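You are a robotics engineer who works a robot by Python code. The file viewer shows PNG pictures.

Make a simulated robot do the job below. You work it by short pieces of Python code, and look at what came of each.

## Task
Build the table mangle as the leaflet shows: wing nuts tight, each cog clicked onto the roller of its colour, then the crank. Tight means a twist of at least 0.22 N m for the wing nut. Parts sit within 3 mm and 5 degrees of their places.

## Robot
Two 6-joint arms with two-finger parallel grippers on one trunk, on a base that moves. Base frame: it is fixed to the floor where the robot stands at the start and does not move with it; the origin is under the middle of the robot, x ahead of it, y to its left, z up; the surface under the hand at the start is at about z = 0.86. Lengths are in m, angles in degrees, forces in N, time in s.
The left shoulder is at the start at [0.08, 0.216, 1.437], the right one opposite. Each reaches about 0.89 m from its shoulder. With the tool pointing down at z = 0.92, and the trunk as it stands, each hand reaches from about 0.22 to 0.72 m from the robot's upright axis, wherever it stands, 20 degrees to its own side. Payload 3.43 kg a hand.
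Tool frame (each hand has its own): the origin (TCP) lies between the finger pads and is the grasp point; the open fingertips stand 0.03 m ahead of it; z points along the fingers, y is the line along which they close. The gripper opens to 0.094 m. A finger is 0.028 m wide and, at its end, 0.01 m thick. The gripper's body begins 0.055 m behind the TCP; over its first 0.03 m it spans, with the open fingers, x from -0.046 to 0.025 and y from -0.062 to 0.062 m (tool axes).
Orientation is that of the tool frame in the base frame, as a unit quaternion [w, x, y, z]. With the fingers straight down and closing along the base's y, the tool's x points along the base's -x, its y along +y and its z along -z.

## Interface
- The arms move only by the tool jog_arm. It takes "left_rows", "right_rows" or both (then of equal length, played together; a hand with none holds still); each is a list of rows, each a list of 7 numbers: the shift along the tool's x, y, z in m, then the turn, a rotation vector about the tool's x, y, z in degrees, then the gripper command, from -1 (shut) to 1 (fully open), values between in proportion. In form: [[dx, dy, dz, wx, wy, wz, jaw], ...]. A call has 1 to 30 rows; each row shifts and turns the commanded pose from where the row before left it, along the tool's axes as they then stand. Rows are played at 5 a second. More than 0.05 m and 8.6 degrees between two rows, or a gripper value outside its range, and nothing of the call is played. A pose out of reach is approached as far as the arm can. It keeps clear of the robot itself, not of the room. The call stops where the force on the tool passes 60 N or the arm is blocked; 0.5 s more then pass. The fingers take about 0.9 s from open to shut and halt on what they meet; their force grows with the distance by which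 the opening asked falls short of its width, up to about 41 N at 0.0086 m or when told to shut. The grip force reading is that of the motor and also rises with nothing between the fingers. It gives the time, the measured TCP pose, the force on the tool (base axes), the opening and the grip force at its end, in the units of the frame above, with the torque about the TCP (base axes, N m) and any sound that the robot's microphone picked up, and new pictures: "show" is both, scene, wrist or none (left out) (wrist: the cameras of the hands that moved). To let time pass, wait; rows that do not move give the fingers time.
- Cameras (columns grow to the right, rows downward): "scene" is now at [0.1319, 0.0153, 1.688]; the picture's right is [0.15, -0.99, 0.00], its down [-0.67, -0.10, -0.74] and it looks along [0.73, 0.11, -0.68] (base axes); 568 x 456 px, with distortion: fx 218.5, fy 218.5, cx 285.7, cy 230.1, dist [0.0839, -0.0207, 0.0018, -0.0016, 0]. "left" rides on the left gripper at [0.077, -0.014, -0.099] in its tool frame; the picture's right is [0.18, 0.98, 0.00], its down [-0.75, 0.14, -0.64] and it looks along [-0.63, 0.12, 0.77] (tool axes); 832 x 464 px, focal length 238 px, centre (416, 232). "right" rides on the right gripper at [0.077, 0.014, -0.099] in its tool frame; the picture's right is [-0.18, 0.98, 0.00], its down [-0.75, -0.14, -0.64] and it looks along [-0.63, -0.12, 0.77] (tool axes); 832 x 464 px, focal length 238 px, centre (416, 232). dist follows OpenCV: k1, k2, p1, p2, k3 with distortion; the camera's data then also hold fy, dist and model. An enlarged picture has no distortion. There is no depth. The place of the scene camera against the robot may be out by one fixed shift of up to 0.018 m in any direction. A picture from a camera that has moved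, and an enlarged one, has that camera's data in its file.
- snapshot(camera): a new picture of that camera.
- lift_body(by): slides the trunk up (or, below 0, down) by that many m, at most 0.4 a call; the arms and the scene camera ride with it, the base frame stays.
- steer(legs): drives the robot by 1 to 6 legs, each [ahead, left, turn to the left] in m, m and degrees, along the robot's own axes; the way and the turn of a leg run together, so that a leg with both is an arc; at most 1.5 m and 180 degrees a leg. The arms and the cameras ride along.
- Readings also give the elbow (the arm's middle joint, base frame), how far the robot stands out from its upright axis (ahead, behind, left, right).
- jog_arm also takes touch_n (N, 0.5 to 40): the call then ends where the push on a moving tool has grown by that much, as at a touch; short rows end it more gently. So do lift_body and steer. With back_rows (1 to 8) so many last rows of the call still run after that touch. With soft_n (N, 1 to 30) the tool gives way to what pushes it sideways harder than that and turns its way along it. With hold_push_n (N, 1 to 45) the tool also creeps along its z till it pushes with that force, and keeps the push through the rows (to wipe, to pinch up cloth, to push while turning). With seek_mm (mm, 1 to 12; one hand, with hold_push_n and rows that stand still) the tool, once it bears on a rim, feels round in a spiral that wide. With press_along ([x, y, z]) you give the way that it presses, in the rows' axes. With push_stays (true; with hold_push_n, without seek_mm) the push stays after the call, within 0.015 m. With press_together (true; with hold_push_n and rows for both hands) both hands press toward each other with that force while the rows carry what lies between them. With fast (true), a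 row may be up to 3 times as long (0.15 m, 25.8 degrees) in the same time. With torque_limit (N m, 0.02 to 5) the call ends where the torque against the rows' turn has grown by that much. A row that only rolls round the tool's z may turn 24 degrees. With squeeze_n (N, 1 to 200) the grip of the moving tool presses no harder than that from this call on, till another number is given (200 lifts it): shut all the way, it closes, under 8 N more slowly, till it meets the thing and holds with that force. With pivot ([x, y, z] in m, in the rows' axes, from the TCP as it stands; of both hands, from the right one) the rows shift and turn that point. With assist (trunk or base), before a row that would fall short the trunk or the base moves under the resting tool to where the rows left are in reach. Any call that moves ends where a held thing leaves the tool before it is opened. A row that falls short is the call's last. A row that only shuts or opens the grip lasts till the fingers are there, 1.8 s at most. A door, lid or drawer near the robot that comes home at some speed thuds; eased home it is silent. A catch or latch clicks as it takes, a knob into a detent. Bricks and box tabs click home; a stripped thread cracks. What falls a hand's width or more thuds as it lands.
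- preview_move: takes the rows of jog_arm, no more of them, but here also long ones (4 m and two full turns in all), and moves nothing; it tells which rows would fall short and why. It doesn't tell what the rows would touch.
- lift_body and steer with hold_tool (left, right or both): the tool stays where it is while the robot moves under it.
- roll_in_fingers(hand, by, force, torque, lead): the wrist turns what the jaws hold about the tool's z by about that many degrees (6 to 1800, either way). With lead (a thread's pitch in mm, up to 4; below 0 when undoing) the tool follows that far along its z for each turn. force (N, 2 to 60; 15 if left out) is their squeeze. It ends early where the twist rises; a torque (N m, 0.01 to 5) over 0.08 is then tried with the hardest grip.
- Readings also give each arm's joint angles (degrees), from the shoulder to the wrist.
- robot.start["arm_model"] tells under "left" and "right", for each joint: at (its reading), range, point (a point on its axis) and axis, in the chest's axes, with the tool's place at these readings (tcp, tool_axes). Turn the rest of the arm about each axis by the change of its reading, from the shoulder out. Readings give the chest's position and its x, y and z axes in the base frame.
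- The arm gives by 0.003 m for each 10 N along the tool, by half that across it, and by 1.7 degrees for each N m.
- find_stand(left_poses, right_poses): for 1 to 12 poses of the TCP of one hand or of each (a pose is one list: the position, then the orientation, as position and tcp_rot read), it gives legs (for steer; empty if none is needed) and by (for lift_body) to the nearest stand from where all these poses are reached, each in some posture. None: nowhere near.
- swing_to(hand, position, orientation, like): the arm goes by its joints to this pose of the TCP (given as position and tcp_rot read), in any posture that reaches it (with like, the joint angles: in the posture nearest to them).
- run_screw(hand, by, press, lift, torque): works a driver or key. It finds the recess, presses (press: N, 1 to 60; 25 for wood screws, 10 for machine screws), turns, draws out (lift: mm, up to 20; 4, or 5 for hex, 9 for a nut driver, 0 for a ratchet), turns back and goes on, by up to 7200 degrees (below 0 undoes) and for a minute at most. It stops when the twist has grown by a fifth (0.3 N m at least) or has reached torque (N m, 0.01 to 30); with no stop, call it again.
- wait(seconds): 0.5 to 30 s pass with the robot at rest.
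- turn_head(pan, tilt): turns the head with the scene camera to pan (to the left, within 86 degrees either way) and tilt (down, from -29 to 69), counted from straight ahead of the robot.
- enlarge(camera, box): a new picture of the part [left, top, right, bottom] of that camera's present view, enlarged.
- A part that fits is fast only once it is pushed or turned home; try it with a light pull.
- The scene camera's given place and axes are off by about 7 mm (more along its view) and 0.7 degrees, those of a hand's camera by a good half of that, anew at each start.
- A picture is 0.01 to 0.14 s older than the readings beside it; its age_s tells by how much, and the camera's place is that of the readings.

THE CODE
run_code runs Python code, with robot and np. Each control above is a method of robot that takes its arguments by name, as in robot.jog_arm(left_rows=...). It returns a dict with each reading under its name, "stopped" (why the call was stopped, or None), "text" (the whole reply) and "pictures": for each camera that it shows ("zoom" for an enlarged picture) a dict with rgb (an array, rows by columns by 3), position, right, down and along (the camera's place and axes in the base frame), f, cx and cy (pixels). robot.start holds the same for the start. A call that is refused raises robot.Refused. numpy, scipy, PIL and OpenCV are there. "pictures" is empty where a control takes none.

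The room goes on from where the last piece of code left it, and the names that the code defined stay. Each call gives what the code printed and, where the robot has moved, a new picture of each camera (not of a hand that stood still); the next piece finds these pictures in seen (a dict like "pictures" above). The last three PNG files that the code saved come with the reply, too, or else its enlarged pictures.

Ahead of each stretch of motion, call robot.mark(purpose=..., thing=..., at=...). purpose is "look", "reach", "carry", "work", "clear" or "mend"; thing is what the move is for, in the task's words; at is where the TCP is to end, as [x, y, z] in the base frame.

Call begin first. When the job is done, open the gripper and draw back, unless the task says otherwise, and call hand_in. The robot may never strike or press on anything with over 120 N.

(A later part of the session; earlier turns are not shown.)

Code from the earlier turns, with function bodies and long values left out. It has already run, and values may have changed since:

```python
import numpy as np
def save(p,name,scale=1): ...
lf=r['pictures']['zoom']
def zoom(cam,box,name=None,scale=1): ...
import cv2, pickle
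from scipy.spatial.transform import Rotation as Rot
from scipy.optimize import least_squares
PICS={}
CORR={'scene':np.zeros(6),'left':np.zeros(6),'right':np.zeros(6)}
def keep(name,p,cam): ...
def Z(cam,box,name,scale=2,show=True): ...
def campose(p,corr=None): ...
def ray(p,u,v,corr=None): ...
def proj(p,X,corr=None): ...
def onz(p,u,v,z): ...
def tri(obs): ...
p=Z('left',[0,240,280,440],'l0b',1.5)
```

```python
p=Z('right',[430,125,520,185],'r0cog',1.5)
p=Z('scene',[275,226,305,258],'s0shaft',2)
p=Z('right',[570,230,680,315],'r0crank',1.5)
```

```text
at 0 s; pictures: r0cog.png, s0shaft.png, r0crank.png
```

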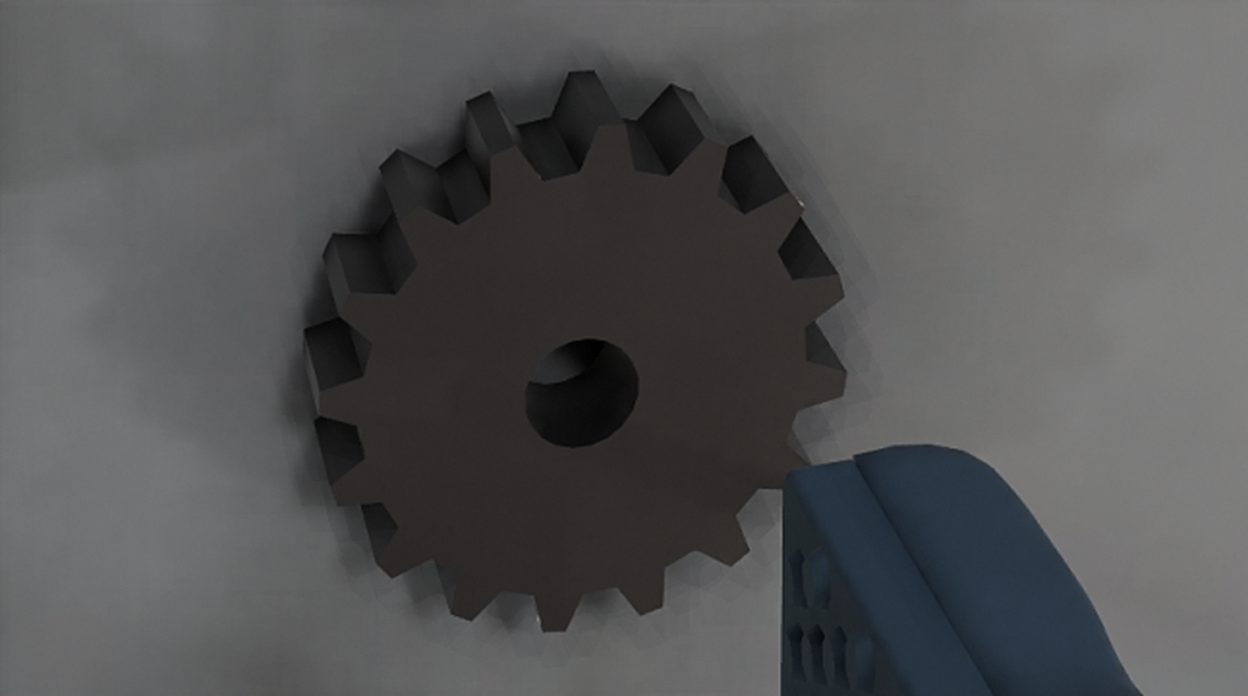

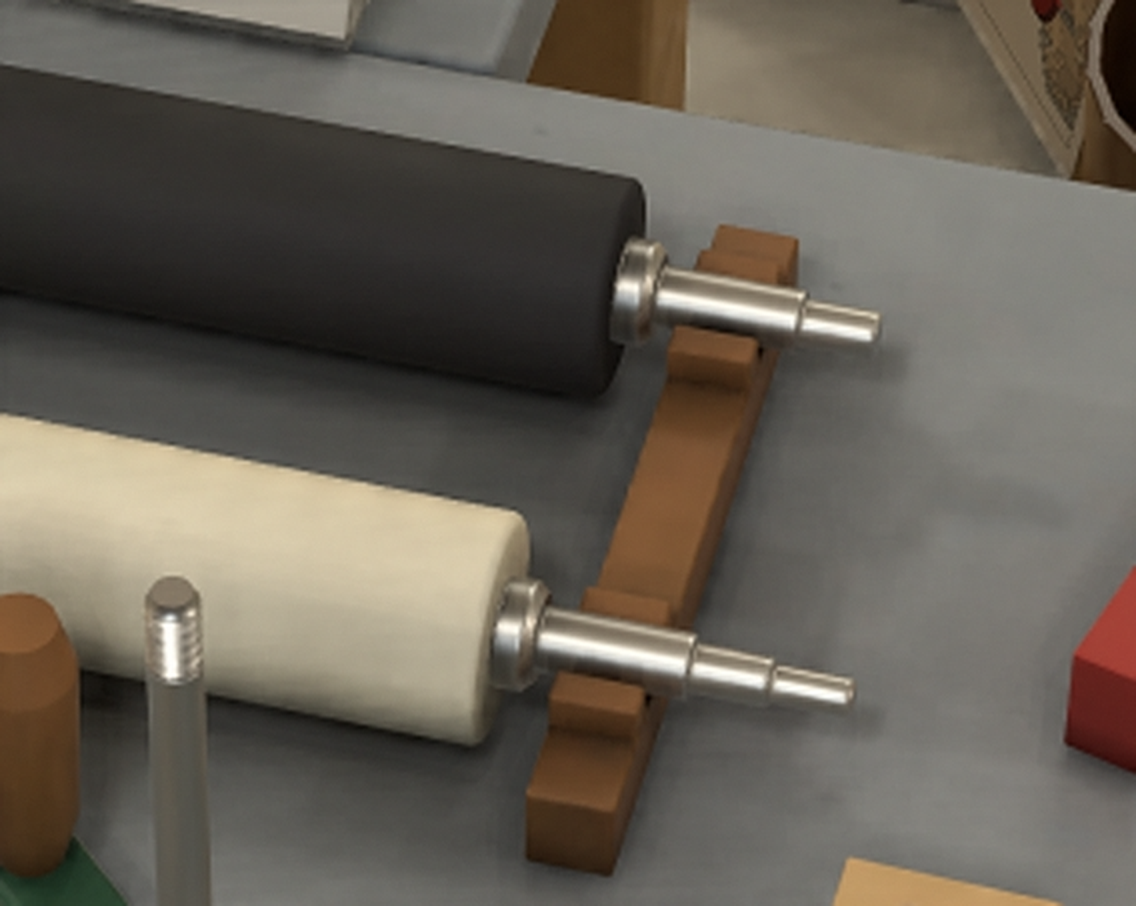

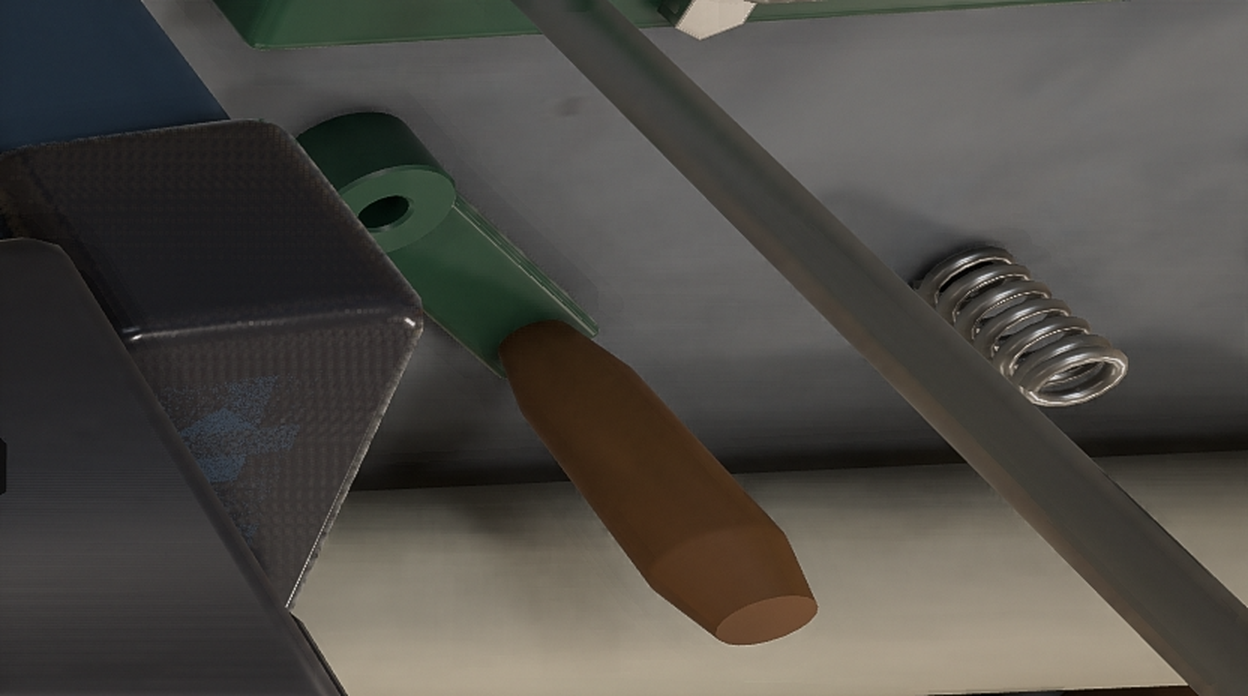

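```python
OBS={}
def ob(pt,pic,U,V,s,sig=1.0):
    OBS.setdefault(pt,{})[pic]=(U/s,V/s,sig/s)
def T(pt): return tri([(n,u,v) for n,(u,v,s) in OBS[pt].items()])
for pt,l in {
 'cogB':[('s0rn',354,333,2),('r0cog',582,392,1.5),('l0a',139,202,1.5)],
 'bar1':[('s0rn',540,466,2),('r0a',554,124,1.5)],
 'gRn':[('r0a',877,545,1.5),('l0a',120,605,1.5)],
 'gRf':[('s0r',418,407,2),('l0b',216,97,1.5)],
 'boltNR':[('s0n',565,469,2),('r0b',605,128,1.5),('l0a',1164,471,1.5)],
 'wR1':[('s0r',265,288,2),('l0b',587,184,1.5)],
 'wR2':[('s0r',428,323,2),('l0b',393,153,1.5)],
 'rRf':[('s0r',440,69,2),('l0b',621,311,1.5)],
 'crH':[('s0m',750,587,2),('r0crank',384,212,1.5)],
 'crT':[('s0m',661,397,2),('r0crank',767,620,1.5)],
 'wn1':[('s0m',165,455,2),('r0b',1050,585,1.5)],
 'spM':[('s0m',484,436,2),('r0crank',1077,378,1.5)],
 'gRc1':[('r0a',801,374,1.5),('l0a',356,392,1.5)],
 'gRc2':[('r0a',878,375,1.5),('l0a',472,423,1.5),('s0r',317,673,2)],
 'gRc3':[('r0a',840,507,1.5),('l0a',9,543,1.5)],
 'barc':[('s0rn',508,416,2),('r0a',611,182,1.5)],
 'spot':[('s0n',714,701,2),('l0a',819,98,1.5)],
 'rodRFt':[('s0shaft',174,594,2),('l0b',246,672,1.5)],
 }.items():
    for a in l: ob(pt,*a)
for pt in OBS: print(pt,*T(pt))
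def BA(extra=None,verbose=True,pts=None):
    global CORR
    names=[n for n in (pts or OBS) if len(OBS[n])>=2]; cams=['scene','left','right']
    X0=np.array([T(n)[0] for n in names])
    x0=np.r_[np.concatenate([CORR[c] for c in cams]),X0.ravel()]
    sg=np.r_[[.009,.009,.011],[.008]*3,[.003]*3,[.005]*3,[.003]*3,[.005]*3]
    def f(x):
        corr={c:x[6*i:6*i+6] for i,c in enumerate(cams)}; X=x[18:].reshape(-1,3); r=[x[:18]/sg]
        for n,P in zip(names,X):
            for pic,(u,v,s) in OBS[n].items():
                p=PICS[pic]; d=np.linalg.norm(P-p['position']); ss=np.hypot(s*1.5,p['f']*0.0003/d)
                r.append((proj(p,P,corr)-[u,v])/ss)
        if extra: r.append(extra(dict(zip(names,X)),corr))
        return np.concatenate(r)
    s=least_squares(f,x0,loss='soft_l1',f_scale=2,x_scale=1e-3)
    CORR={c:s.x[6*i:6*i+6].copy() for i,c in enumerate(cams)}
    C=np.linalg.inv(s.jac.T@s.jac); sd=np.sqrt(np.diag(C))
    if verbose:
        for i,c in enumerate(cams): print(c,CORR[c][:3]*1000,np.degrees(CORR[c][3:]),'sd',sd[6*i:6*i+3]*1000,np.degrees(sd[6*i+3:6*i+6]))
        print('cost',s.cost,len(s.fun)-len(s.x))
    return dict(zip(names,s.x[18:].reshape(-1,3)))
P=BA()
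for pt in OBS: print(pt,*T(pt))
```

```text
cogB [ 0.5964 -0.0134  0.8743] [3.8, 2.0, 2.5]
bar1 [ 0.5536 -0.0735  0.8904] [1.4, 1.4]
gRn [ 0.6619 -0.0124  0.9232] [0.3, 0.3]
gRf [ 0.7256 -0.0226  0.9255] [2.2, 2.2]
boltNR [0.6214 0.186  0.8806] [4.7, 1.8, 3.0]
wR1 [0.7934 0.0375 0.9017] [1.6, 1.6]
wR2 [ 0.7845 -0.0254  0.9024] [1.8, 1.8]
rRf [ 0.9431 -0.0246  0.8823] [0.9, 0.9]
crH [0.7723 0.1489 0.8689] [1.8, 1.8]
crT [0.8209 0.1919 0.921 ] [1.3, 1.3]
wn1 [0.8046 0.4007 0.8683] [2.1, 2.1]
spM [0.8239 0.2687 0.8811] [1.9, 1.9]
gRc1 [ 0.6476 -0.0211  0.8587] [0.5, 0.5]
gRc2 [0.653  0.0029 0.8598] [1.3, 2.0, 3.1]
gRc3 [ 0.6475 -0.0215  0.923 ] [0.3, 0.3]
barc [ 0.569  -0.0633  0.8899] [1.6, 1.6]
spot [0.5544 0.123  0.8622] [3.5, 3.5]
rodRFt [0.7    0.1371 1.0651] [1.5, 1.5]
scene [ 1.7847  6.3829 -8.6156] [ 0.1537 -0.1694 -0.2869] sd [5.5043 4.323  6.954 ] [0.2487 0.3149 0.2341]
left [-0.8907  0.3072  2.9533] [-0.0409  0.0734  0.1539] sd [2.7959 2.2673 2.6256] [0.2363 0.266  0.2037]
right [ 0.5996  0.2113 -2.5699] [ 0.1658 -0.0367 -0.0835] sd [2.7108 2.2995 2.6307] [0.2651 0.2606 0.1985]
cost 4.975533312648351 24
cogB [ 0.596  -0.0135  0.8704] [0.2, 0.2, 0.1]
bar1 [ 0.5582 -0.0766  0.8701] [0.1, 0.1]
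gRn [ 0.6629 -0.0109  0.9214] [0.1, 0.1]
gRf [ 0.7257 -0.0234  0.9214] [0.1, 0.1]
boltNR [0.6188 0.187  0.8802] [0.5, 0.3, 0.2]
wR1 [0.7925 0.0378 0.8987] [0.2, 0.2]
wR2 [ 0.7846 -0.0259  0.8986] [0.0, 0.0]
rRf [ 0.9427 -0.0243  0.8796] [0.0, 0.0]
crH [0.7647 0.1474 0.8728] [0.2, 0.2]
crT [0.8142 0.191  0.9232] [0.2, 0.2]
wn1 [0.7996 0.4012 0.8683] [0.2, 0.2]
spM [0.818  0.2682 0.8825] [0.0, 0.0]
gRc1 [ 0.6484 -0.0198  0.8565] [0.1, 0.1]
gRc2 [0.6526 0.0032 0.8567] [0.5, 0.1, 0.6]
gRc3 [ 0.6485 -0.0201  0.9209] [0.2, 0.2]
barc [ 0.5755 -0.0659  0.8674] [0.1, 0.1]
spot [0.5541 0.1218 0.8562] [0.0, 0.0]
rodRFt [0.6976 0.1383 1.0622] [0.0, 0.0]
at 0 s; pictures: none, as the robot has not moved
```

```python
zt=0.857
def S(pic,U,V,z,s=2): return onz(PICS[pic],U/s,V/s,z)
print('base top corners',S('s0n',812,275,zt+.02),S('s0n',728,534,zt+.02),'bottom',S('s0n',728,561,zt))
print('rod feet', S('s0n',689,459,zt+.02),S('s0n',741,314,zt+.02), S('r0b',342,222,zt+.02,1.5),S('r0b',214,458,zt+.02,1.5))
print('rod tops', S('s0m',667,532,1.0622),S('s0m',727,385,1.0622),S('s0l',764,232,1.0622))
print('greenL hole',S('s0l',374,548,.9214),'corners',S('s0l',327,553,.9214),S('s0l',379,515,.9214),S('s0l',400,597,.9214),S('s0l',444,555,.9214))
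print('woodL',S('s0l',745,17,.8987),S('s0l',777,95,.8987))
print('redL',S('s0l',931,116,.880),S('s0l',1044,156,.880))
print('redR',S('s0r',375,162,.880),S('s0r',440,69,.880), [S('s0r',*a,.880) for a in [(336,172),(388,192),(477,59),(430,43)]])
print('woodR',[S('s0r',*a,.8987) for a in [(240,260),(227,305),(458,353),(467,307)]])
print('springs',S('s0l',165,680,.8825),S('s0l',329,491,.8825),S('s0m',484,436,.8825),S('s0r',853,214,.8825))
print('wn',S('s0m',165,455,.8683),S('s0m',326,434,.8683),S('s0m',902,563,.8683),S('s0r',855,136,.8683))
print('wn tips',[S('s0m',*a,.880) for a in [(124,432),(204,446),(305,392),(341,449),(873,521),(932,572)]],[S('s0r',*a,.880) for a in [(823,132),(890,105)]])
for zz in (.88,.885,.89):
  print('cream',zz,[S('s0m',*a,zz) for a in [(252,280),(316,289),(868,400),(884,403),(948,413),(981,419),(1013,425)]])
print('black',[S('s0m',*a,.885) for a in [(333,147),(394,157),(918,255),(933,257),(995,267),(1025,271)]])
print('cradle',S('s0m',252,367,zt),S('s0m',283,374,zt),S('s0m',877,494,zt),S('s0m',912,502,zt))
print('table',S('s0l',45,800,zt),S('s0l',720,5,zt),S('s0r',965,85,zt),S('s0rn',0,492,zt),S('s0rn',718,672,zt))
print('cogW',S('l0b',432,284,.8704,1.5), 'bar far',S('l0b',138,126,.870,1.5),S('l0b',322,153,.870,1.5),'bar2',S('r0a',294,145,.870,1.5))
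print('tray',S('s0l',600,215,.877),S('s0l',920,270,.877),S('s0l',448,402,.877))
print('leaf',S('s0m',800,148,zt),onz(keep('leaf',lf,'scene'),57,360,zt))
```

```text
base top corners [0.7178 0.115  0.877 ] [0.6049 0.126  0.877 ] bottom [0.6062 0.1268 0.857 ]
rod feet [0.6321 0.1452 0.877 ] [0.6962 0.1383 0.877 ] [0.633  0.1451 0.877 ] [0.6973 0.1383 0.877 ]
rod tops [0.6329 0.1451 1.0622] [0.6969 0.1383 1.0622] [0.7264 0.4184 1.0622]
greenL hole [0.6763 0.5849 0.9214] corners [0.6713 0.601  0.9214] [0.6916 0.5912 0.9214] [0.6561 0.5636 0.9214] [0.6772 0.5573 0.9214]
woodL [1.0243 0.5932 0.8987] [0.9723 0.5553 0.8987]
redL [0.9892 0.491  0.88  ] [0.9705 0.4296 0.88  ]
redR [ 0.8832 -0.0003  0.88  ] [ 0.9423 -0.0243  0.88  ] [array([0.875 , 0.0154, 0.88  ]), array([ 0.8672, -0.0067,  0.88  ]), array([ 0.9509, -0.0399,  0.88  ]), array([ 0.9577, -0.0192,  0.88  ])]
woodR [array([0.805 , 0.0488, 0.8987]), array([0.7815, 0.0514, 0.8987]), array([ 0.7717, -0.0379,  0.8987]), array([ 0.7949, -0.0403,  0.8987])]
springs [0.6327 0.6589 0.8825] [0.7291 0.6468 0.8825] [0.818  0.2682 0.8825] [ 0.8822 -0.1949  0.8825]
wn [0.7994 0.4013 0.8683] [0.8211 0.3385 0.8683] [0.7899 0.0901 0.8683] [ 0.9412 -0.2022  0.8683]
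wn tips [array([0.7992, 0.4168, 0.88  ]), array([0.7969, 0.3815, 0.88  ]), array([0.8326, 0.3496, 0.88  ]), array([0.8041, 0.3253, 0.88  ]), array([0.7999, 0.1034, 0.88  ]), array([0.7777, 0.0767, 0.88  ])] [array([ 0.9297, -0.186 ,  0.88  ]), array([ 0.9503, -0.2151,  0.88  ])]
cream 0.88 [array([0.8937, 0.3929, 0.88  ]), array([0.8927, 0.3635, 0.88  ]), array([0.8648, 0.115 , 0.88  ]), array([0.8641, 0.1081, 0.88  ]), array([0.8627, 0.0809, 0.88  ]), array([0.8615, 0.0669, 0.88  ]), array([0.8602, 0.0534, 0.88  ])]
cream 0.885 [array([0.889 , 0.3906, 0.885 ]), array([0.8879, 0.3613, 0.885 ]), array([0.8602, 0.1144, 0.885 ]), array([0.8596, 0.1075, 0.885 ]), array([0.8581, 0.0805, 0.885 ]), array([0.8569, 0.0666, 0.885 ]), array([0.8556, 0.0531, 0.885 ])]
cream 0.89 [array([0.8842, 0.3882, 0.89  ]), array([0.8832, 0.3591, 0.89  ]), array([0.8556, 0.1137, 0.89  ]), array([0.855 , 0.1069, 0.89  ]), array([0.8535, 0.0801, 0.89  ]), array([0.8523, 0.0663, 0.89  ]), array([0.851 , 0.0529, 0.89  ])]
black [array([0.9789, 0.3815, 0.885 ]), array([0.9766, 0.3517, 0.885 ]), array([0.9497, 0.1053, 0.885 ]), array([0.9495, 0.0986, 0.885 ]), array([0.9474, 0.0709, 0.885 ]), array([0.947 , 0.0576, 0.885 ])]
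cradle [0.8636 0.3866 0.857 ] [0.8617 0.3719 0.857 ] [0.8339 0.1065 0.857 ] [0.8318 0.0915 0.857 ]
table [0.5913 0.6923 0.857 ] [1.0792 0.6403 0.857 ] [ 0.9916 -0.2552  0.857 ] [0.5288 0.0966 0.857 ] [ 0.5057 -0.1344  0.857 ]
cogW [ 0.9501 -0.123   0.8704] bar far [ 0.8303 -0.1706  0.87  ] [ 0.8371 -0.1066  0.87  ] bar2 [ 0.5514 -0.1407  0.87  ]
tray [0.9042 0.6159 0.877 ] [0.8927 0.4607 0.877 ] [0.7865 0.6275 0.877 ]
leaf [1.0427 0.1739 0.857 ] [1.086  0.5946 0.857 ]
at 0 s; pictures: none, as the robot has not moved
```

```python
p=Z('scene',[170,300,400,456],'s0base',1.5)
p=Z('right',[230,150,400,300],'r0f1',1.5)
p=Z('right',[460,140,630,290],'r0f2',1.5)
for z in (0,0.2,0.3,0.4,1.3,1.45): print(z,onz(PICS['scene0'],275,443,z))
```

```text
0 [0.2609 0.0875 0.    ]
0.2 [0.2444 0.0786 0.2   ]
0.3 [0.2362 0.0741 0.3   ]
0.4 [0.2279 0.0696 0.4   ]
1.3 [0.1537 0.0294 1.3   ]
1.45 [0.1413 0.0227 1.45  ]
at 0 s; pictures: s0base.png, r0f1.png, r0f2.png
```

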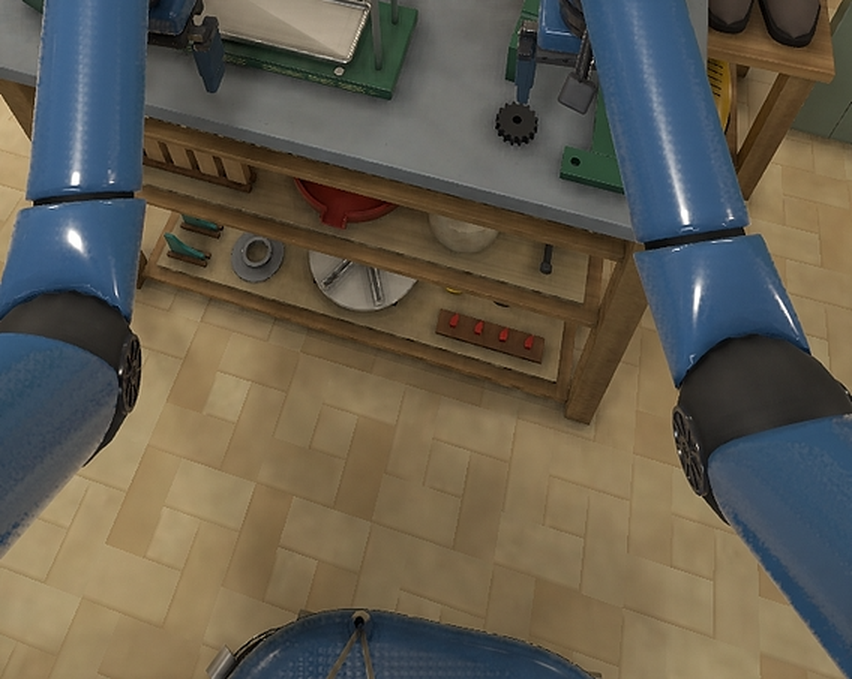

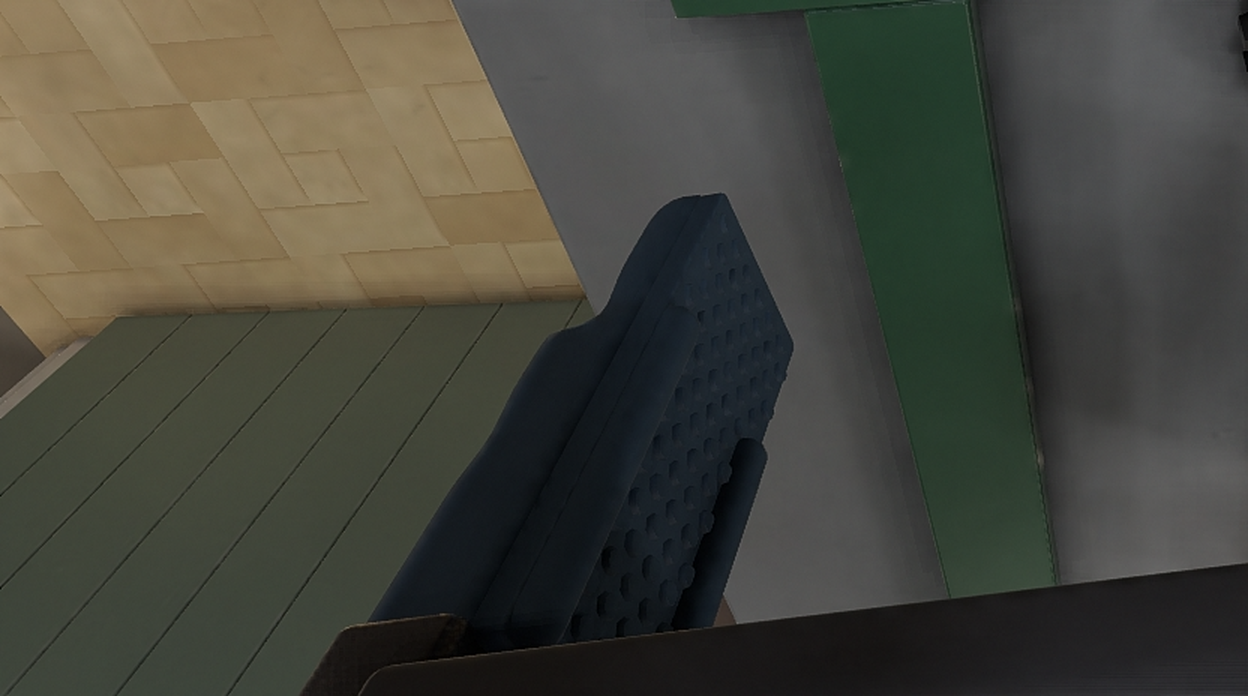

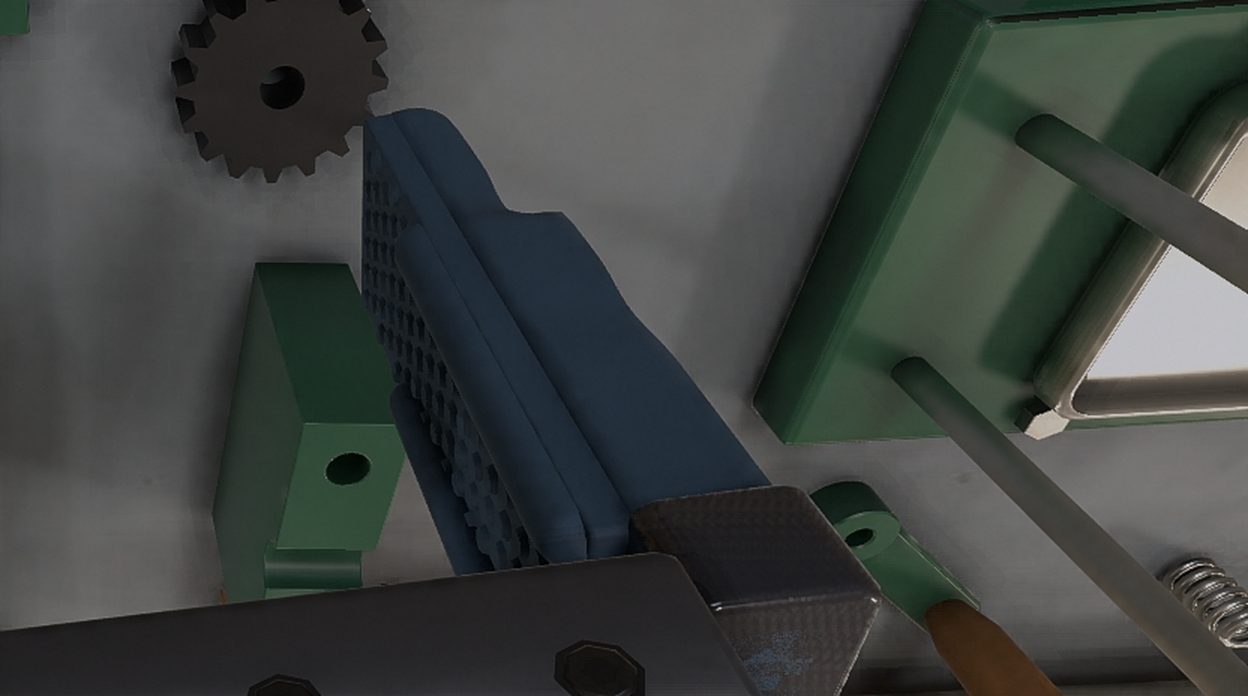

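```python
p=Z('left',[230,140,400,290],'l0f1',1.5)
p=Z('left',[440,170,610,320],'l0f2',1.5)
def q2R(q): return Rot.from_quat([q[1],q[2],q[3],q[0]]).as_matrix()
def R2q(R): q=Rot.from_matrix(R).as_quat(); return np.array([q[3],q[0],q[1],q[2]])
st=robot.start
for h in ('left','right'):
    p=PICS[h+'0']; Rc=np.array([p['right'],p['down'],p['along']]).T
    Rt=np.array(st['arm_model'][h]['tool_axes']).T; tt=np.array(st['arm_model'][h]['tcp'])+[0,0,1.4367]
    print(h,'mount by model',Rt.T@(p['position']-tt),'\n',(Rt.T@Rc).T)
    Rt=q2R(st[h+'_tcp_rot']); tt=np.array(st[h+'_position'])
    print(h,'mount by reading',Rt.T@(p['position']-tt),'\n',(Rt.T@Rc).T, st[h+'_tcp_rot'],st[h+'_position'])
print('leg',S('s0base',590,422,0,1.5),S('s0base',565,417,0,1.5),S('s0base',138,288,0,1.5))
tt=np.array([0.57,-0.0651,0.9998]); Rt=np.diag([-1,1,-1.])
for pic,U,V,y in [('r0f1',722,194,-.047),('r0f1',794,346,-.047),('r0f2',364,120,.047),('r0f2',363,295,.047)]:
    t,d=ray(PICS[pic],U/1.5,V/1.5); t=Rt.T@(t-tt); d=Rt.T@d; print(t+d*(y-t[1])/d[1], t+d*(.03-t[2])/d[2])
```

```text
left mount by model [ 0.0772 -0.0138 -0.0994] 
 [[ 0.1838  0.983   0.0014]
 [-0.7543  0.142  -0.641 ]
 [-0.6302  0.1168  0.7676]]
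left mount by reading [ 0.078  -0.0137 -0.0994] 
 [[ 0.1838  0.983   0.0013]
 [-0.7542  0.1419 -0.6411]
 [-0.6303  0.1169  0.7675]] [0.0, 0.0, 1.0, 0.0] [0.5354, 0.3374, 0.9999]
right mount by model [ 0.0776  0.0139 -0.099 ] 
 [[-0.1838  0.983   0.0006]
 [-0.753  -0.1405 -0.6429]
 [-0.632  -0.1185  0.7659]]
right mount by reading [ 0.0771  0.0155 -0.0996] 
 [[-0.1837  0.983   0.0008]
 [-0.7541 -0.1405 -0.6416]
 [-0.6307 -0.1184  0.767 ]] [0.001, 0.0, 1.0, 0.0] [0.5697, -0.0667, 0.9994]
leg [ 0.552  -0.2068  0.    ] [ 0.5527 -0.1642  0.    ] [0.6377 0.6471 0.    ]
[ 0.015 -0.047  0.026] [ 0.013  -0.0489  0.03  ]
[-0.0114 -0.047   0.0267] [-0.0138 -0.0486  0.03  ]
[0.0098 0.047  0.0364] [0.013  0.0455 0.03  ]
[-0.0176  0.047   0.0358] [-0.0135  0.0456  0.03  ]
at 0 s; pictures: l0f1.png, l0f2.png
```

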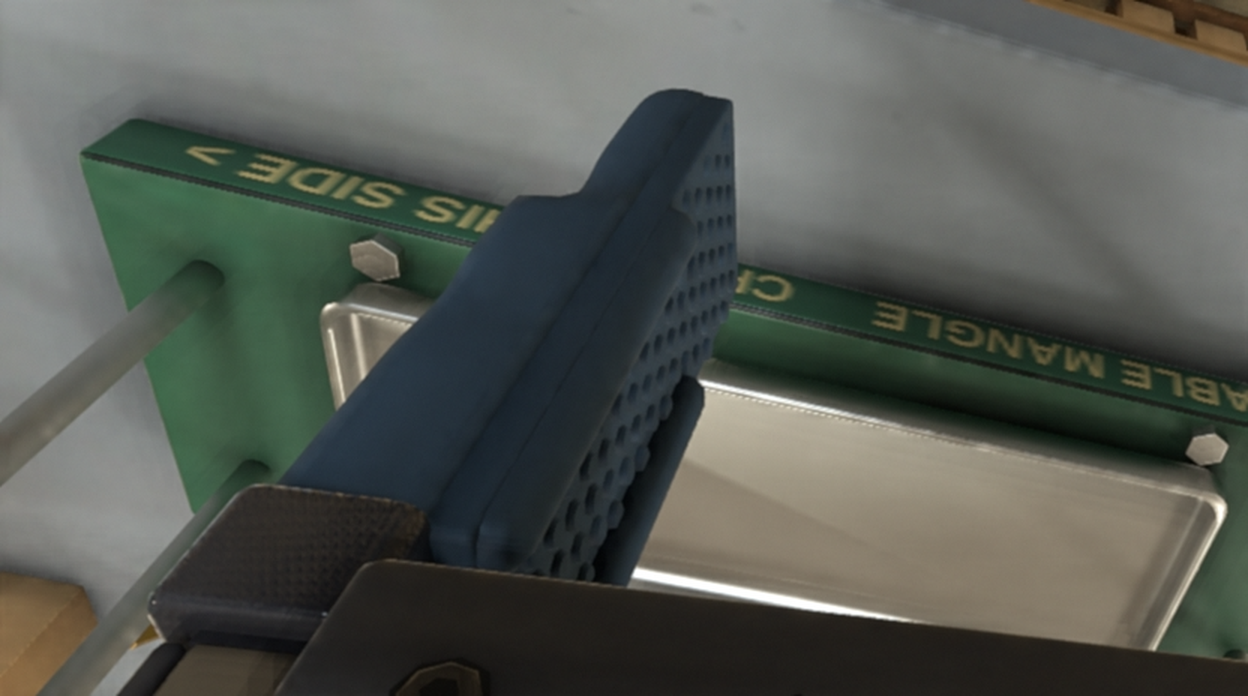

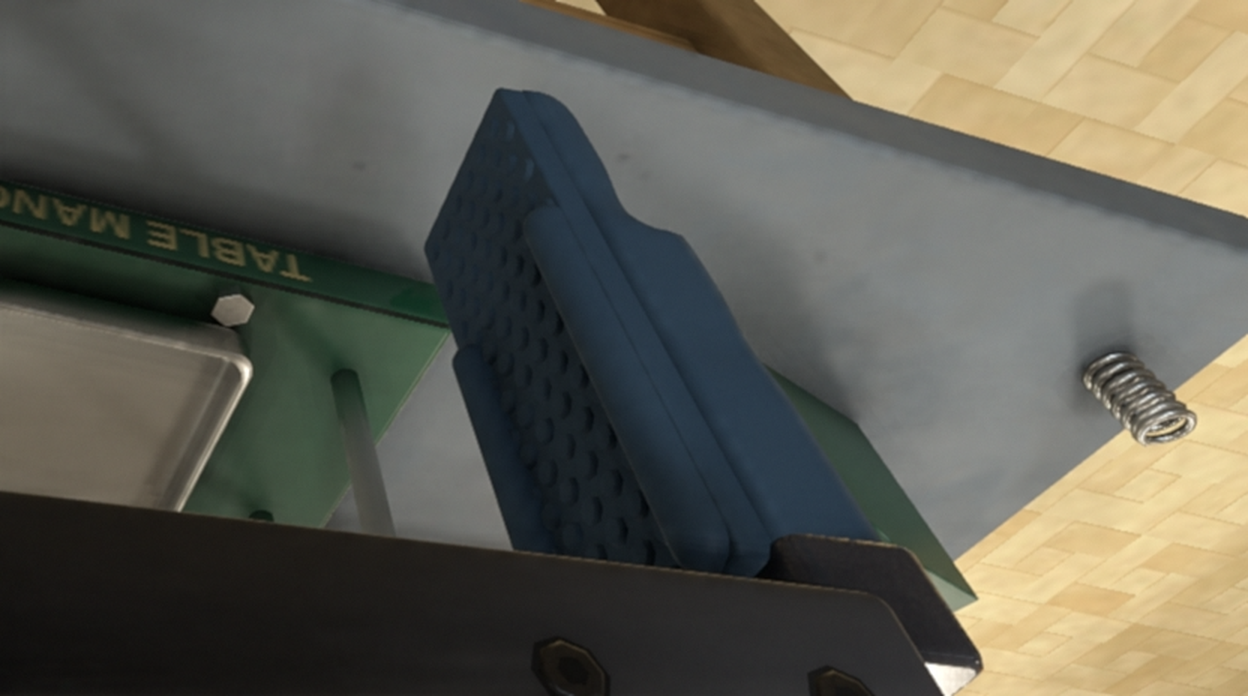

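```python
def mount(h):
    s=1 if h=='right' else -1
    R=np.array([[-s*.1838,.983,0],[-.7538,-s*.1409,-.6418],[-.631,-s*.118,.7668]]).T
    U,_,Vt=np.linalg.svd(R); return U@Vt,np.array([.0774,s*.0138,-.0992])
def toolof(p):
    Rm,m=mount(p['cam']); R=np.array([p['right'],p['down'],p['along']]).T; U,_,Vt=np.linalg.svd(R); R=U@Vt@Rm.T
    return np.array(p['position'])-R@m,R
TIPS=[('r0f1',723,193,1,-1),('r0f1',794,346,-1,-1),('r0f2',364,119,1,1),('r0f2',363,295,-1,1),
      ('l0f1',733,99,1,-1),('l0f1',737,278,-1,-1),('l0f2',499,88,1,1),('l0f2',425,247,-1,1)]
def extra(X,corr):
    r=[]
    for pic,U,V,sx,sy in TIPS:
        p=PICS[pic]; t,R=toolof(p); r.append((proj(p,t+R@[sx*.0134,sy*.047,.0296],corr)-[U/1.5,V/1.5])/(p['f']*.0003/.15))
    return np.concatenate(r)
for a in [('spL1','s0l',165,680,2),('spL1','l0f2',1166,425,1.5),('boltNL','l0f2',233,310,1.5),('boltFL','s0n',166,138,2),('boltFL','r0b',1182,466,1.5),('spot2','l0f1',706,8,1.5),('spot2','s0n',325,635,2)]: ob(*a)
del OBS['spot2']
P=BA(extra); print(extra(None,CORR))
for pt in OBS:
    if len(OBS[pt])>1: print(pt,*T(pt))
AM=robot.start['arm_model']
def fk(h,q,all=False):
    m=AM[h]; R=np.eye(3); t=np.zeros(3); pts=[]; axs=[]
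    for i in range(7):
        a=np.array(m['axis'][i],float); p=np.array(m['point'][i],float)
        pts.append(R@p+t); axs.append(R@a)
        if np.linalg.norm(a)<.5: continue
        Ri=Rot.from_rotvec(a/np.linalg.norm(a)*np.radians(q[i]-m['at'][i])).as_matrix()
        t=t+R@(p-Ri@p); R=R@Ri
    Rt=R@np.array(m['tool_axes']).T; tt=R@np.array(m['tcp'])+t
    return (tt,Rt,np.array(pts),np.array(axs)) if all else (tt,Rt)
IDX=[0,1,3,4,5,6]
def ik(h,p,R,q0,it=60):
    q=np.array(q0,float)
    for _ in range(it):
        t,Rt,pts,axs=fk(h,q,True); e=np.r_[p-t,0.3*Rot.from_matrix(R@Rt.T).as_rotvec()]
        if np.linalg.norm(e)<2e-5: return q,True
        J=np.array([np.r_[np.cross(axs[i],t-pts[i]),0.3*axs[i]] for i in IDX]).T
        dq=J.T@np.linalg.solve(J@J.T+1e-5*np.eye(6),e); n=np.abs(dq).max()
        q[IDX]+=np.degrees(dq*min(1,0.35/n)); q[3]=max(q[3],1)
    return q,False
def margin(h,q):
    r=np.array(AM[h]['range']); return min(min(q[i]-r[i,0],r[i,1]-q[i]) for i in IDX)
print(fk('left',AM['left']['at']))
```

```text
scene [ 1.7829  7.6532 -4.931 ] [ 0.18   -0.2259 -0.2996] sd [5.213  3.6844 2.0618] [0.2352 0.2968 0.1518]
left [-1.4852  0.1315  3.2351] [-0.052   0.0242  0.1013] sd [0.5469 0.5623 0.425 ] [0.2043 0.1869 0.0747]
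right [ 1.9966 -0.1525 -2.8895] [ 0.1124 -0.0031 -0.0939] sd [0.6981 0.6312 0.4678] [0.2265 0.2321 0.0998]
cost 10.257480591829653 42
[ 0.239  -0.3992 -0.2318 -0.1628  0.224  -0.1396 -0.2629  0.5454 -0.0836 -0.2271  0.1997  3.3799 -0.0737 -1.0698 -0.0816 -0.3557]
cogB [ 0.5954 -0.0122  0.8719] [0.2, 0.2, 0.0]
bar1 [ 0.5577 -0.0749  0.8718] [0.0, 0.0]
gRn [ 0.6618 -0.0096  0.9226] [0.1, 0.1]
gRf [ 0.7243 -0.0219  0.9227] [0.1, 0.1]
boltNR [0.6179 0.1871 0.8817] [0.5, 0.3, 0.2]
wR1 [0.7906 0.0389 0.9002] [0.1, 0.1]
wR2 [ 0.7828 -0.0244  0.9002] [0.0, 0.0]
rRf [ 0.9398 -0.0227  0.8814] [0.1, 0.1]
crH [0.763  0.1479 0.8744] [0.2, 0.2]
crT [0.8121 0.1912 0.9246] [0.2, 0.2]
wn1 [0.7977 0.4004 0.87  ] [0.3, 0.3]
spM [0.8159 0.2681 0.8841] [0.0, 0.0]
gRc1 [ 0.6474 -0.0184  0.8582] [0.1, 0.1]
gRc2 [0.6516 0.0044 0.8583] [0.5, 0.1, 0.6]
gRc3 [ 0.6476 -0.0187  0.9222] [0.2, 0.2]
barc [ 0.5749 -0.0643  0.8692] [0.1, 0.1]
spot [0.5537 0.1223 0.8577] [0.0, 0.0]
rodRFt [0.6965 0.1388 1.0624] [0.0, 0.0]
spL1 [0.6335 0.6593 0.8806] [0.1, 0.1]
boltFL [0.7394 0.3759 0.8823] [0.1, 0.1]
(array([ 0.5346,  0.3375, -0.4368]), array([[-1.    ,  0.    ,  0.0001],
       [ 0.    ,  1.    ,  0.0001],
       [-0.0001,  0.0001, -1.    ]]))
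at 0 s; pictures: none, as the robot has not moved
```

```python
zt=0.858
rn,rf,lf_=S('s0m',667,532,1.0624),S('s0m',727,385,1.0624),S('s0l',764,232,1.0624)
print(rn,rf,lf_,np.linalg.norm(rf-rn),np.linalg.norm(lf_-rf),np.degrees(np.arctan2(*(lf_-rf)[1::-1]))-90,np.degrees(np.arctan2(*(rf-rn)[1::-1])))
C=(rn+lf_)/2; C[2]=0; PSI=np.degrees(np.arctan2(*(lf_-rf)[1::-1]))-90
def Rz(a): return Rot.from_euler('z',a,degrees=True).as_matrix()
def Ry(a): return Rot.from_euler('y',a,degrees=True).as_matrix()
def Rx(a): return Rot.from_euler('x',a,degrees=True).as_matrix()
def M(u,v,z): return C+Rz(PSI)@np.array([u,v,z])
def toM(X): return Rz(PSI).T@(np.asarray(X)-C)
R0=np.diag([-1,1,-1.])
def ori(yaw,tilt=0,roll=0): return Rz(PSI+yaw)@Ry(-tilt)@R0@Rz(roll)
def ang(a,b): d=toM(b)-toM(a); return np.degrees(np.arctan2(d[1],d[0]))
a,b=S('s0l',327,553,.9226),S('s0l',400,597,.9226); print('gL',toM(S('s0l',374,548,.9226)),ang(b,a), ang(S('s0l',327,553,.9226),S('s0l',379,515,.9226)),ang(S('s0l',444,555,.9226),S('s0l',379,515,.9226)))
for n,a,b in [('gR',P['gRn'],P['gRf']),('wR',P['wR2'],P['wR1']),('wL',S('s0l',777,95,.9002),S('s0l',745,17,.9002)),('rL',S('s0l',1044,156,.8814),S('s0l',931,116,.8814)),('rR',S('s0r',375,162,.8814),S('s0r',440,69,.8814))]:
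    print(n,toM((a+b)/2),ang(a,b),np.linalg.norm(a-b))
def dirv(y): return np.array([np.cos(np.radians(y)),np.sin(np.radians(y)),0])
def best(h,p,R,stand):
    u,v,hd,lift=stand; Rb=Rz(PSI+hd); o=M(u,v,1.4367+lift); pc=Rb.T@(p-o); Rc=Rb.T@R
    out=[]
    for q0 in ([0,30,0,80,0,-90,0],[0,30,0,80,60,-80,100],[0,30,0,80,-60,-80,-100],[0,30,0,80,120,70,0],[0,30,0,80,-120,70,0]):
        q,ok=ik(h,pc,Rc,q0,30)
        if ok:
            for i in (0,4,5,6): q[i]=(q[i]+180)%360-180
            out.append((margin(h,q),q))
    if not out: return -99,None
    return max(out,key=lambda a:a[0])
def bp(u,v,z,yaw,tilt,back=.034): return M(*(np.array([u,v,z])-back*dirv(yaw))),ori(yaw,tilt)
KEY={'gL':('left',*bp(-.045,.270,.91,-106,45)),'gR':('right',*bp(.046,-.296,.91,-5,45)),
 'Lhi':('left',*bp(0,.141,1.125,0,45)),'Llo':('left',*bp(0,.141,.93,0,45)),'Rhi':('right',*bp(0,-.141,1.125,0,45)),'Rlo':('right',*bp(0,-.141,.93,0,45)),
 'wL':('left',*bp(.286,.324,.9,42,45)),'wR':('right',*bp(.137,-.263,.9,89,45)),'rL':('left',*bp(.28,.209,.893,79,20)),'rR':('right',*bp(.263,-.268,.893,-16,30)),
 'cream':('right',M(.197,-.03,.9),ori(-90,0)),'black':('right',M(.287,-.03,.9),ori(-90,0)),'rollhi':('right',M(0,0,1.11),ori(-90,0)),
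 'nutLN':('left',M(-.032,.141,1.1),ori(0)),'nutRN':('right',M(-.032,-.141,1.1),ori(0)),
 'spL':('left',M(-.086,.37,.892),ori(0)),'spR':('right',M(.251,-.453,.892),ori(0)),'wn4':('right',M(.311,-.454,.892),ori(0)),'cogW':('right',M(.311,-.374,.892),ori(0)),'wn1':('left',M(.107,.131,.892),ori(0)),
 'bar':('right',M(.057,-.402,.895),ori(0))}
for stand in [(-.48,0,0,0.07),(-.48,0,0,-0.1),(-.43,0,0,0.0),(-.43,0,0,-0.15),(-.43,-.15,20,-0.1)]:
    print(stand,{k:round(best(*v,stand)[0]) for k,v in KEY.items()})
```

```text
[0.6321 0.1455 1.0624] [0.6958 0.1388 1.0624] [0.7251 0.4175 1.0624] 0.06401911063503468 0.28024205837193455 -6.002818195486412 -6.01685856318525
gL [-0.0352  0.2995  0.9226] 73.92000136241502 -19.717007260848227 73.00958394854976
gR [ 0.0455 -0.2941  0.9227] -5.187932585180213 0.06364823046871156
wR [ 0.1362 -0.2614  0.9002] 88.9914096877679 0.06374858434278688
wL [0.2844 0.3228 0.9002] 42.10880472595072 0.06409576075112797
rL [0.2782 0.2082 0.8814] 79.00241929743154 0.06386081666503578
rR [ 0.2611 -0.2664  0.8814] -16.059729790788392 0.06344763397159299
(-0.48, 0, 0, 0.07) {'gL': 10, 'gR': 55, 'Lhi': 12, 'Llo': 46, 'Rhi': 12, 'Rlo': 46, 'wL': -99, 'wR': -99, 'rL': -99, 'rR': -99, 'cream': -99, 'black': -99, 'rollhi': -6, 'nutLN': -10, 'nutRN': -10, 'spL': 27, 'spR': -99, 'wn4': -99, 'cogW': -99, 'wn1': 40, 'bar': 36}
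(-0.48, 0, 0, -0.1) {'gL': -17, 'gR': 25, 'Lhi': -5, 'Llo': 16, 'Rhi': -4, 'Rlo': 16, 'wL': 52, 'wR': 10, 'rL': -99, 'rR': 42, 'cream': 25, 'black': -99, 'rollhi': -31, 'nutLN': -39, 'nutRN': -39, 'spL': -4, 'spR': -99, 'wn4': -99, 'cogW': -99, 'wn1': 7, 'bar': 4}
(-0.43, 0, 0, 0.0) {'gL': -8, 'gR': 35, 'Lhi': -3, 'Llo': 27, 'Rhi': -3, 'Rlo': 27, 'wL': 53, 'wR': 19, 'rL': -99, 'rR': 55, 'cream': 34, 'black': -99, 'rollhi': -21, 'nutLN': -25, 'nutRN': -25, 'spL': 14, 'spR': -99, 'wn4': -99, 'cogW': -99, 'wn1': 19, 'bar': 18}
(-0.43, 0, 0, -0.15) {'gL': -28, 'gR': 11, 'Lhi': -19, 'Llo': 3, 'Rhi': -19, 'Rlo': 3, 'wL': 40, 'wR': -3, 'rL': 18, 'rR': 29, 'cream': 6, 'black': -99, 'rollhi': -44, 'nutLN': -53, 'nutRN': -53, 'spL': -14, 'spR': 24, 'wn4': -99, 'cogW': -99, 'wn1': -6, 'bar': -8}
(-0.43, -0.15, 20, -0.1) {'gL': -15, 'gR': 10, 'Lhi': 0, 'Llo': 19, 'Rhi': -9, 'Rlo': 13, 'wL': 39, 'wR': 3, 'rL': -99, 'rR': 31, 'cream': 12, 'black': 21, 'rollhi': -34, 'nutLN': -36, 'nutRN': -46, 'spL': 1, 'spR': 11, 'wn4': 21, 'cogW': 18, 'wn1': 10, 'bar': -4}
at 0 s; pictures: none, as the robot has not moved
```

```python
def pl(p,R): return [float(x) for x in np.r_[p,R2q(R)]]
def fs(keys):
    L=[pl(*KEY[k][1:]) for k in keys if KEY[k][0]=='left']; Rr=[pl(*KEY[k][1:]) for k in keys if KEY[k][0]=='right']
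    kw={}
    if L: kw['left_poses']=L
    if Rr: kw['right_poses']=Rr
    r=robot.find_stand(**kw); print(keys,r['text'])
    return r
r=fs(['black']); print(r.keys())
fs(['wn4','cogW']); fs(['black','rL']); fs(['gL','gR','Lhi','Rhi','Llo','Rlo']); fs(['black','rollhi']); fs(['wn4','nutRN']);
print(toM([0,0,0]),C)
```

```text
['black'] legs: [[0.3, 0.3, 0.0], [0.0, 0.0, 30.0]]
by: -0.1
dict_keys(['stopped', 'text', 'legs', 'by', 'pictures'])
['wn4', 'cogW'] legs: [[0.375, 0.15, 0.0]]
by: -0.1
['black', 'rL'] legs: [[0.375, 0.3, 0.0]]
by: -0.1
['gL', 'gR', 'Lhi', 'Rhi', 'Llo', 'Rlo'] legs: [[0.225, 0.525, 0.0], [0.0, 0.0, -15.0]]
by: 0.0
['black', 'rollhi'] legs: None
by: None
['wn4', 'nutRN'] legs: [[0.375, -0.525, 0.0], [0.0, 0.0, 90.0]]
by: 0.0
[-0.6455 -0.3509  0.    ] [0.6786 0.2815 0.    ]
at 0 s; pictures: scene
```

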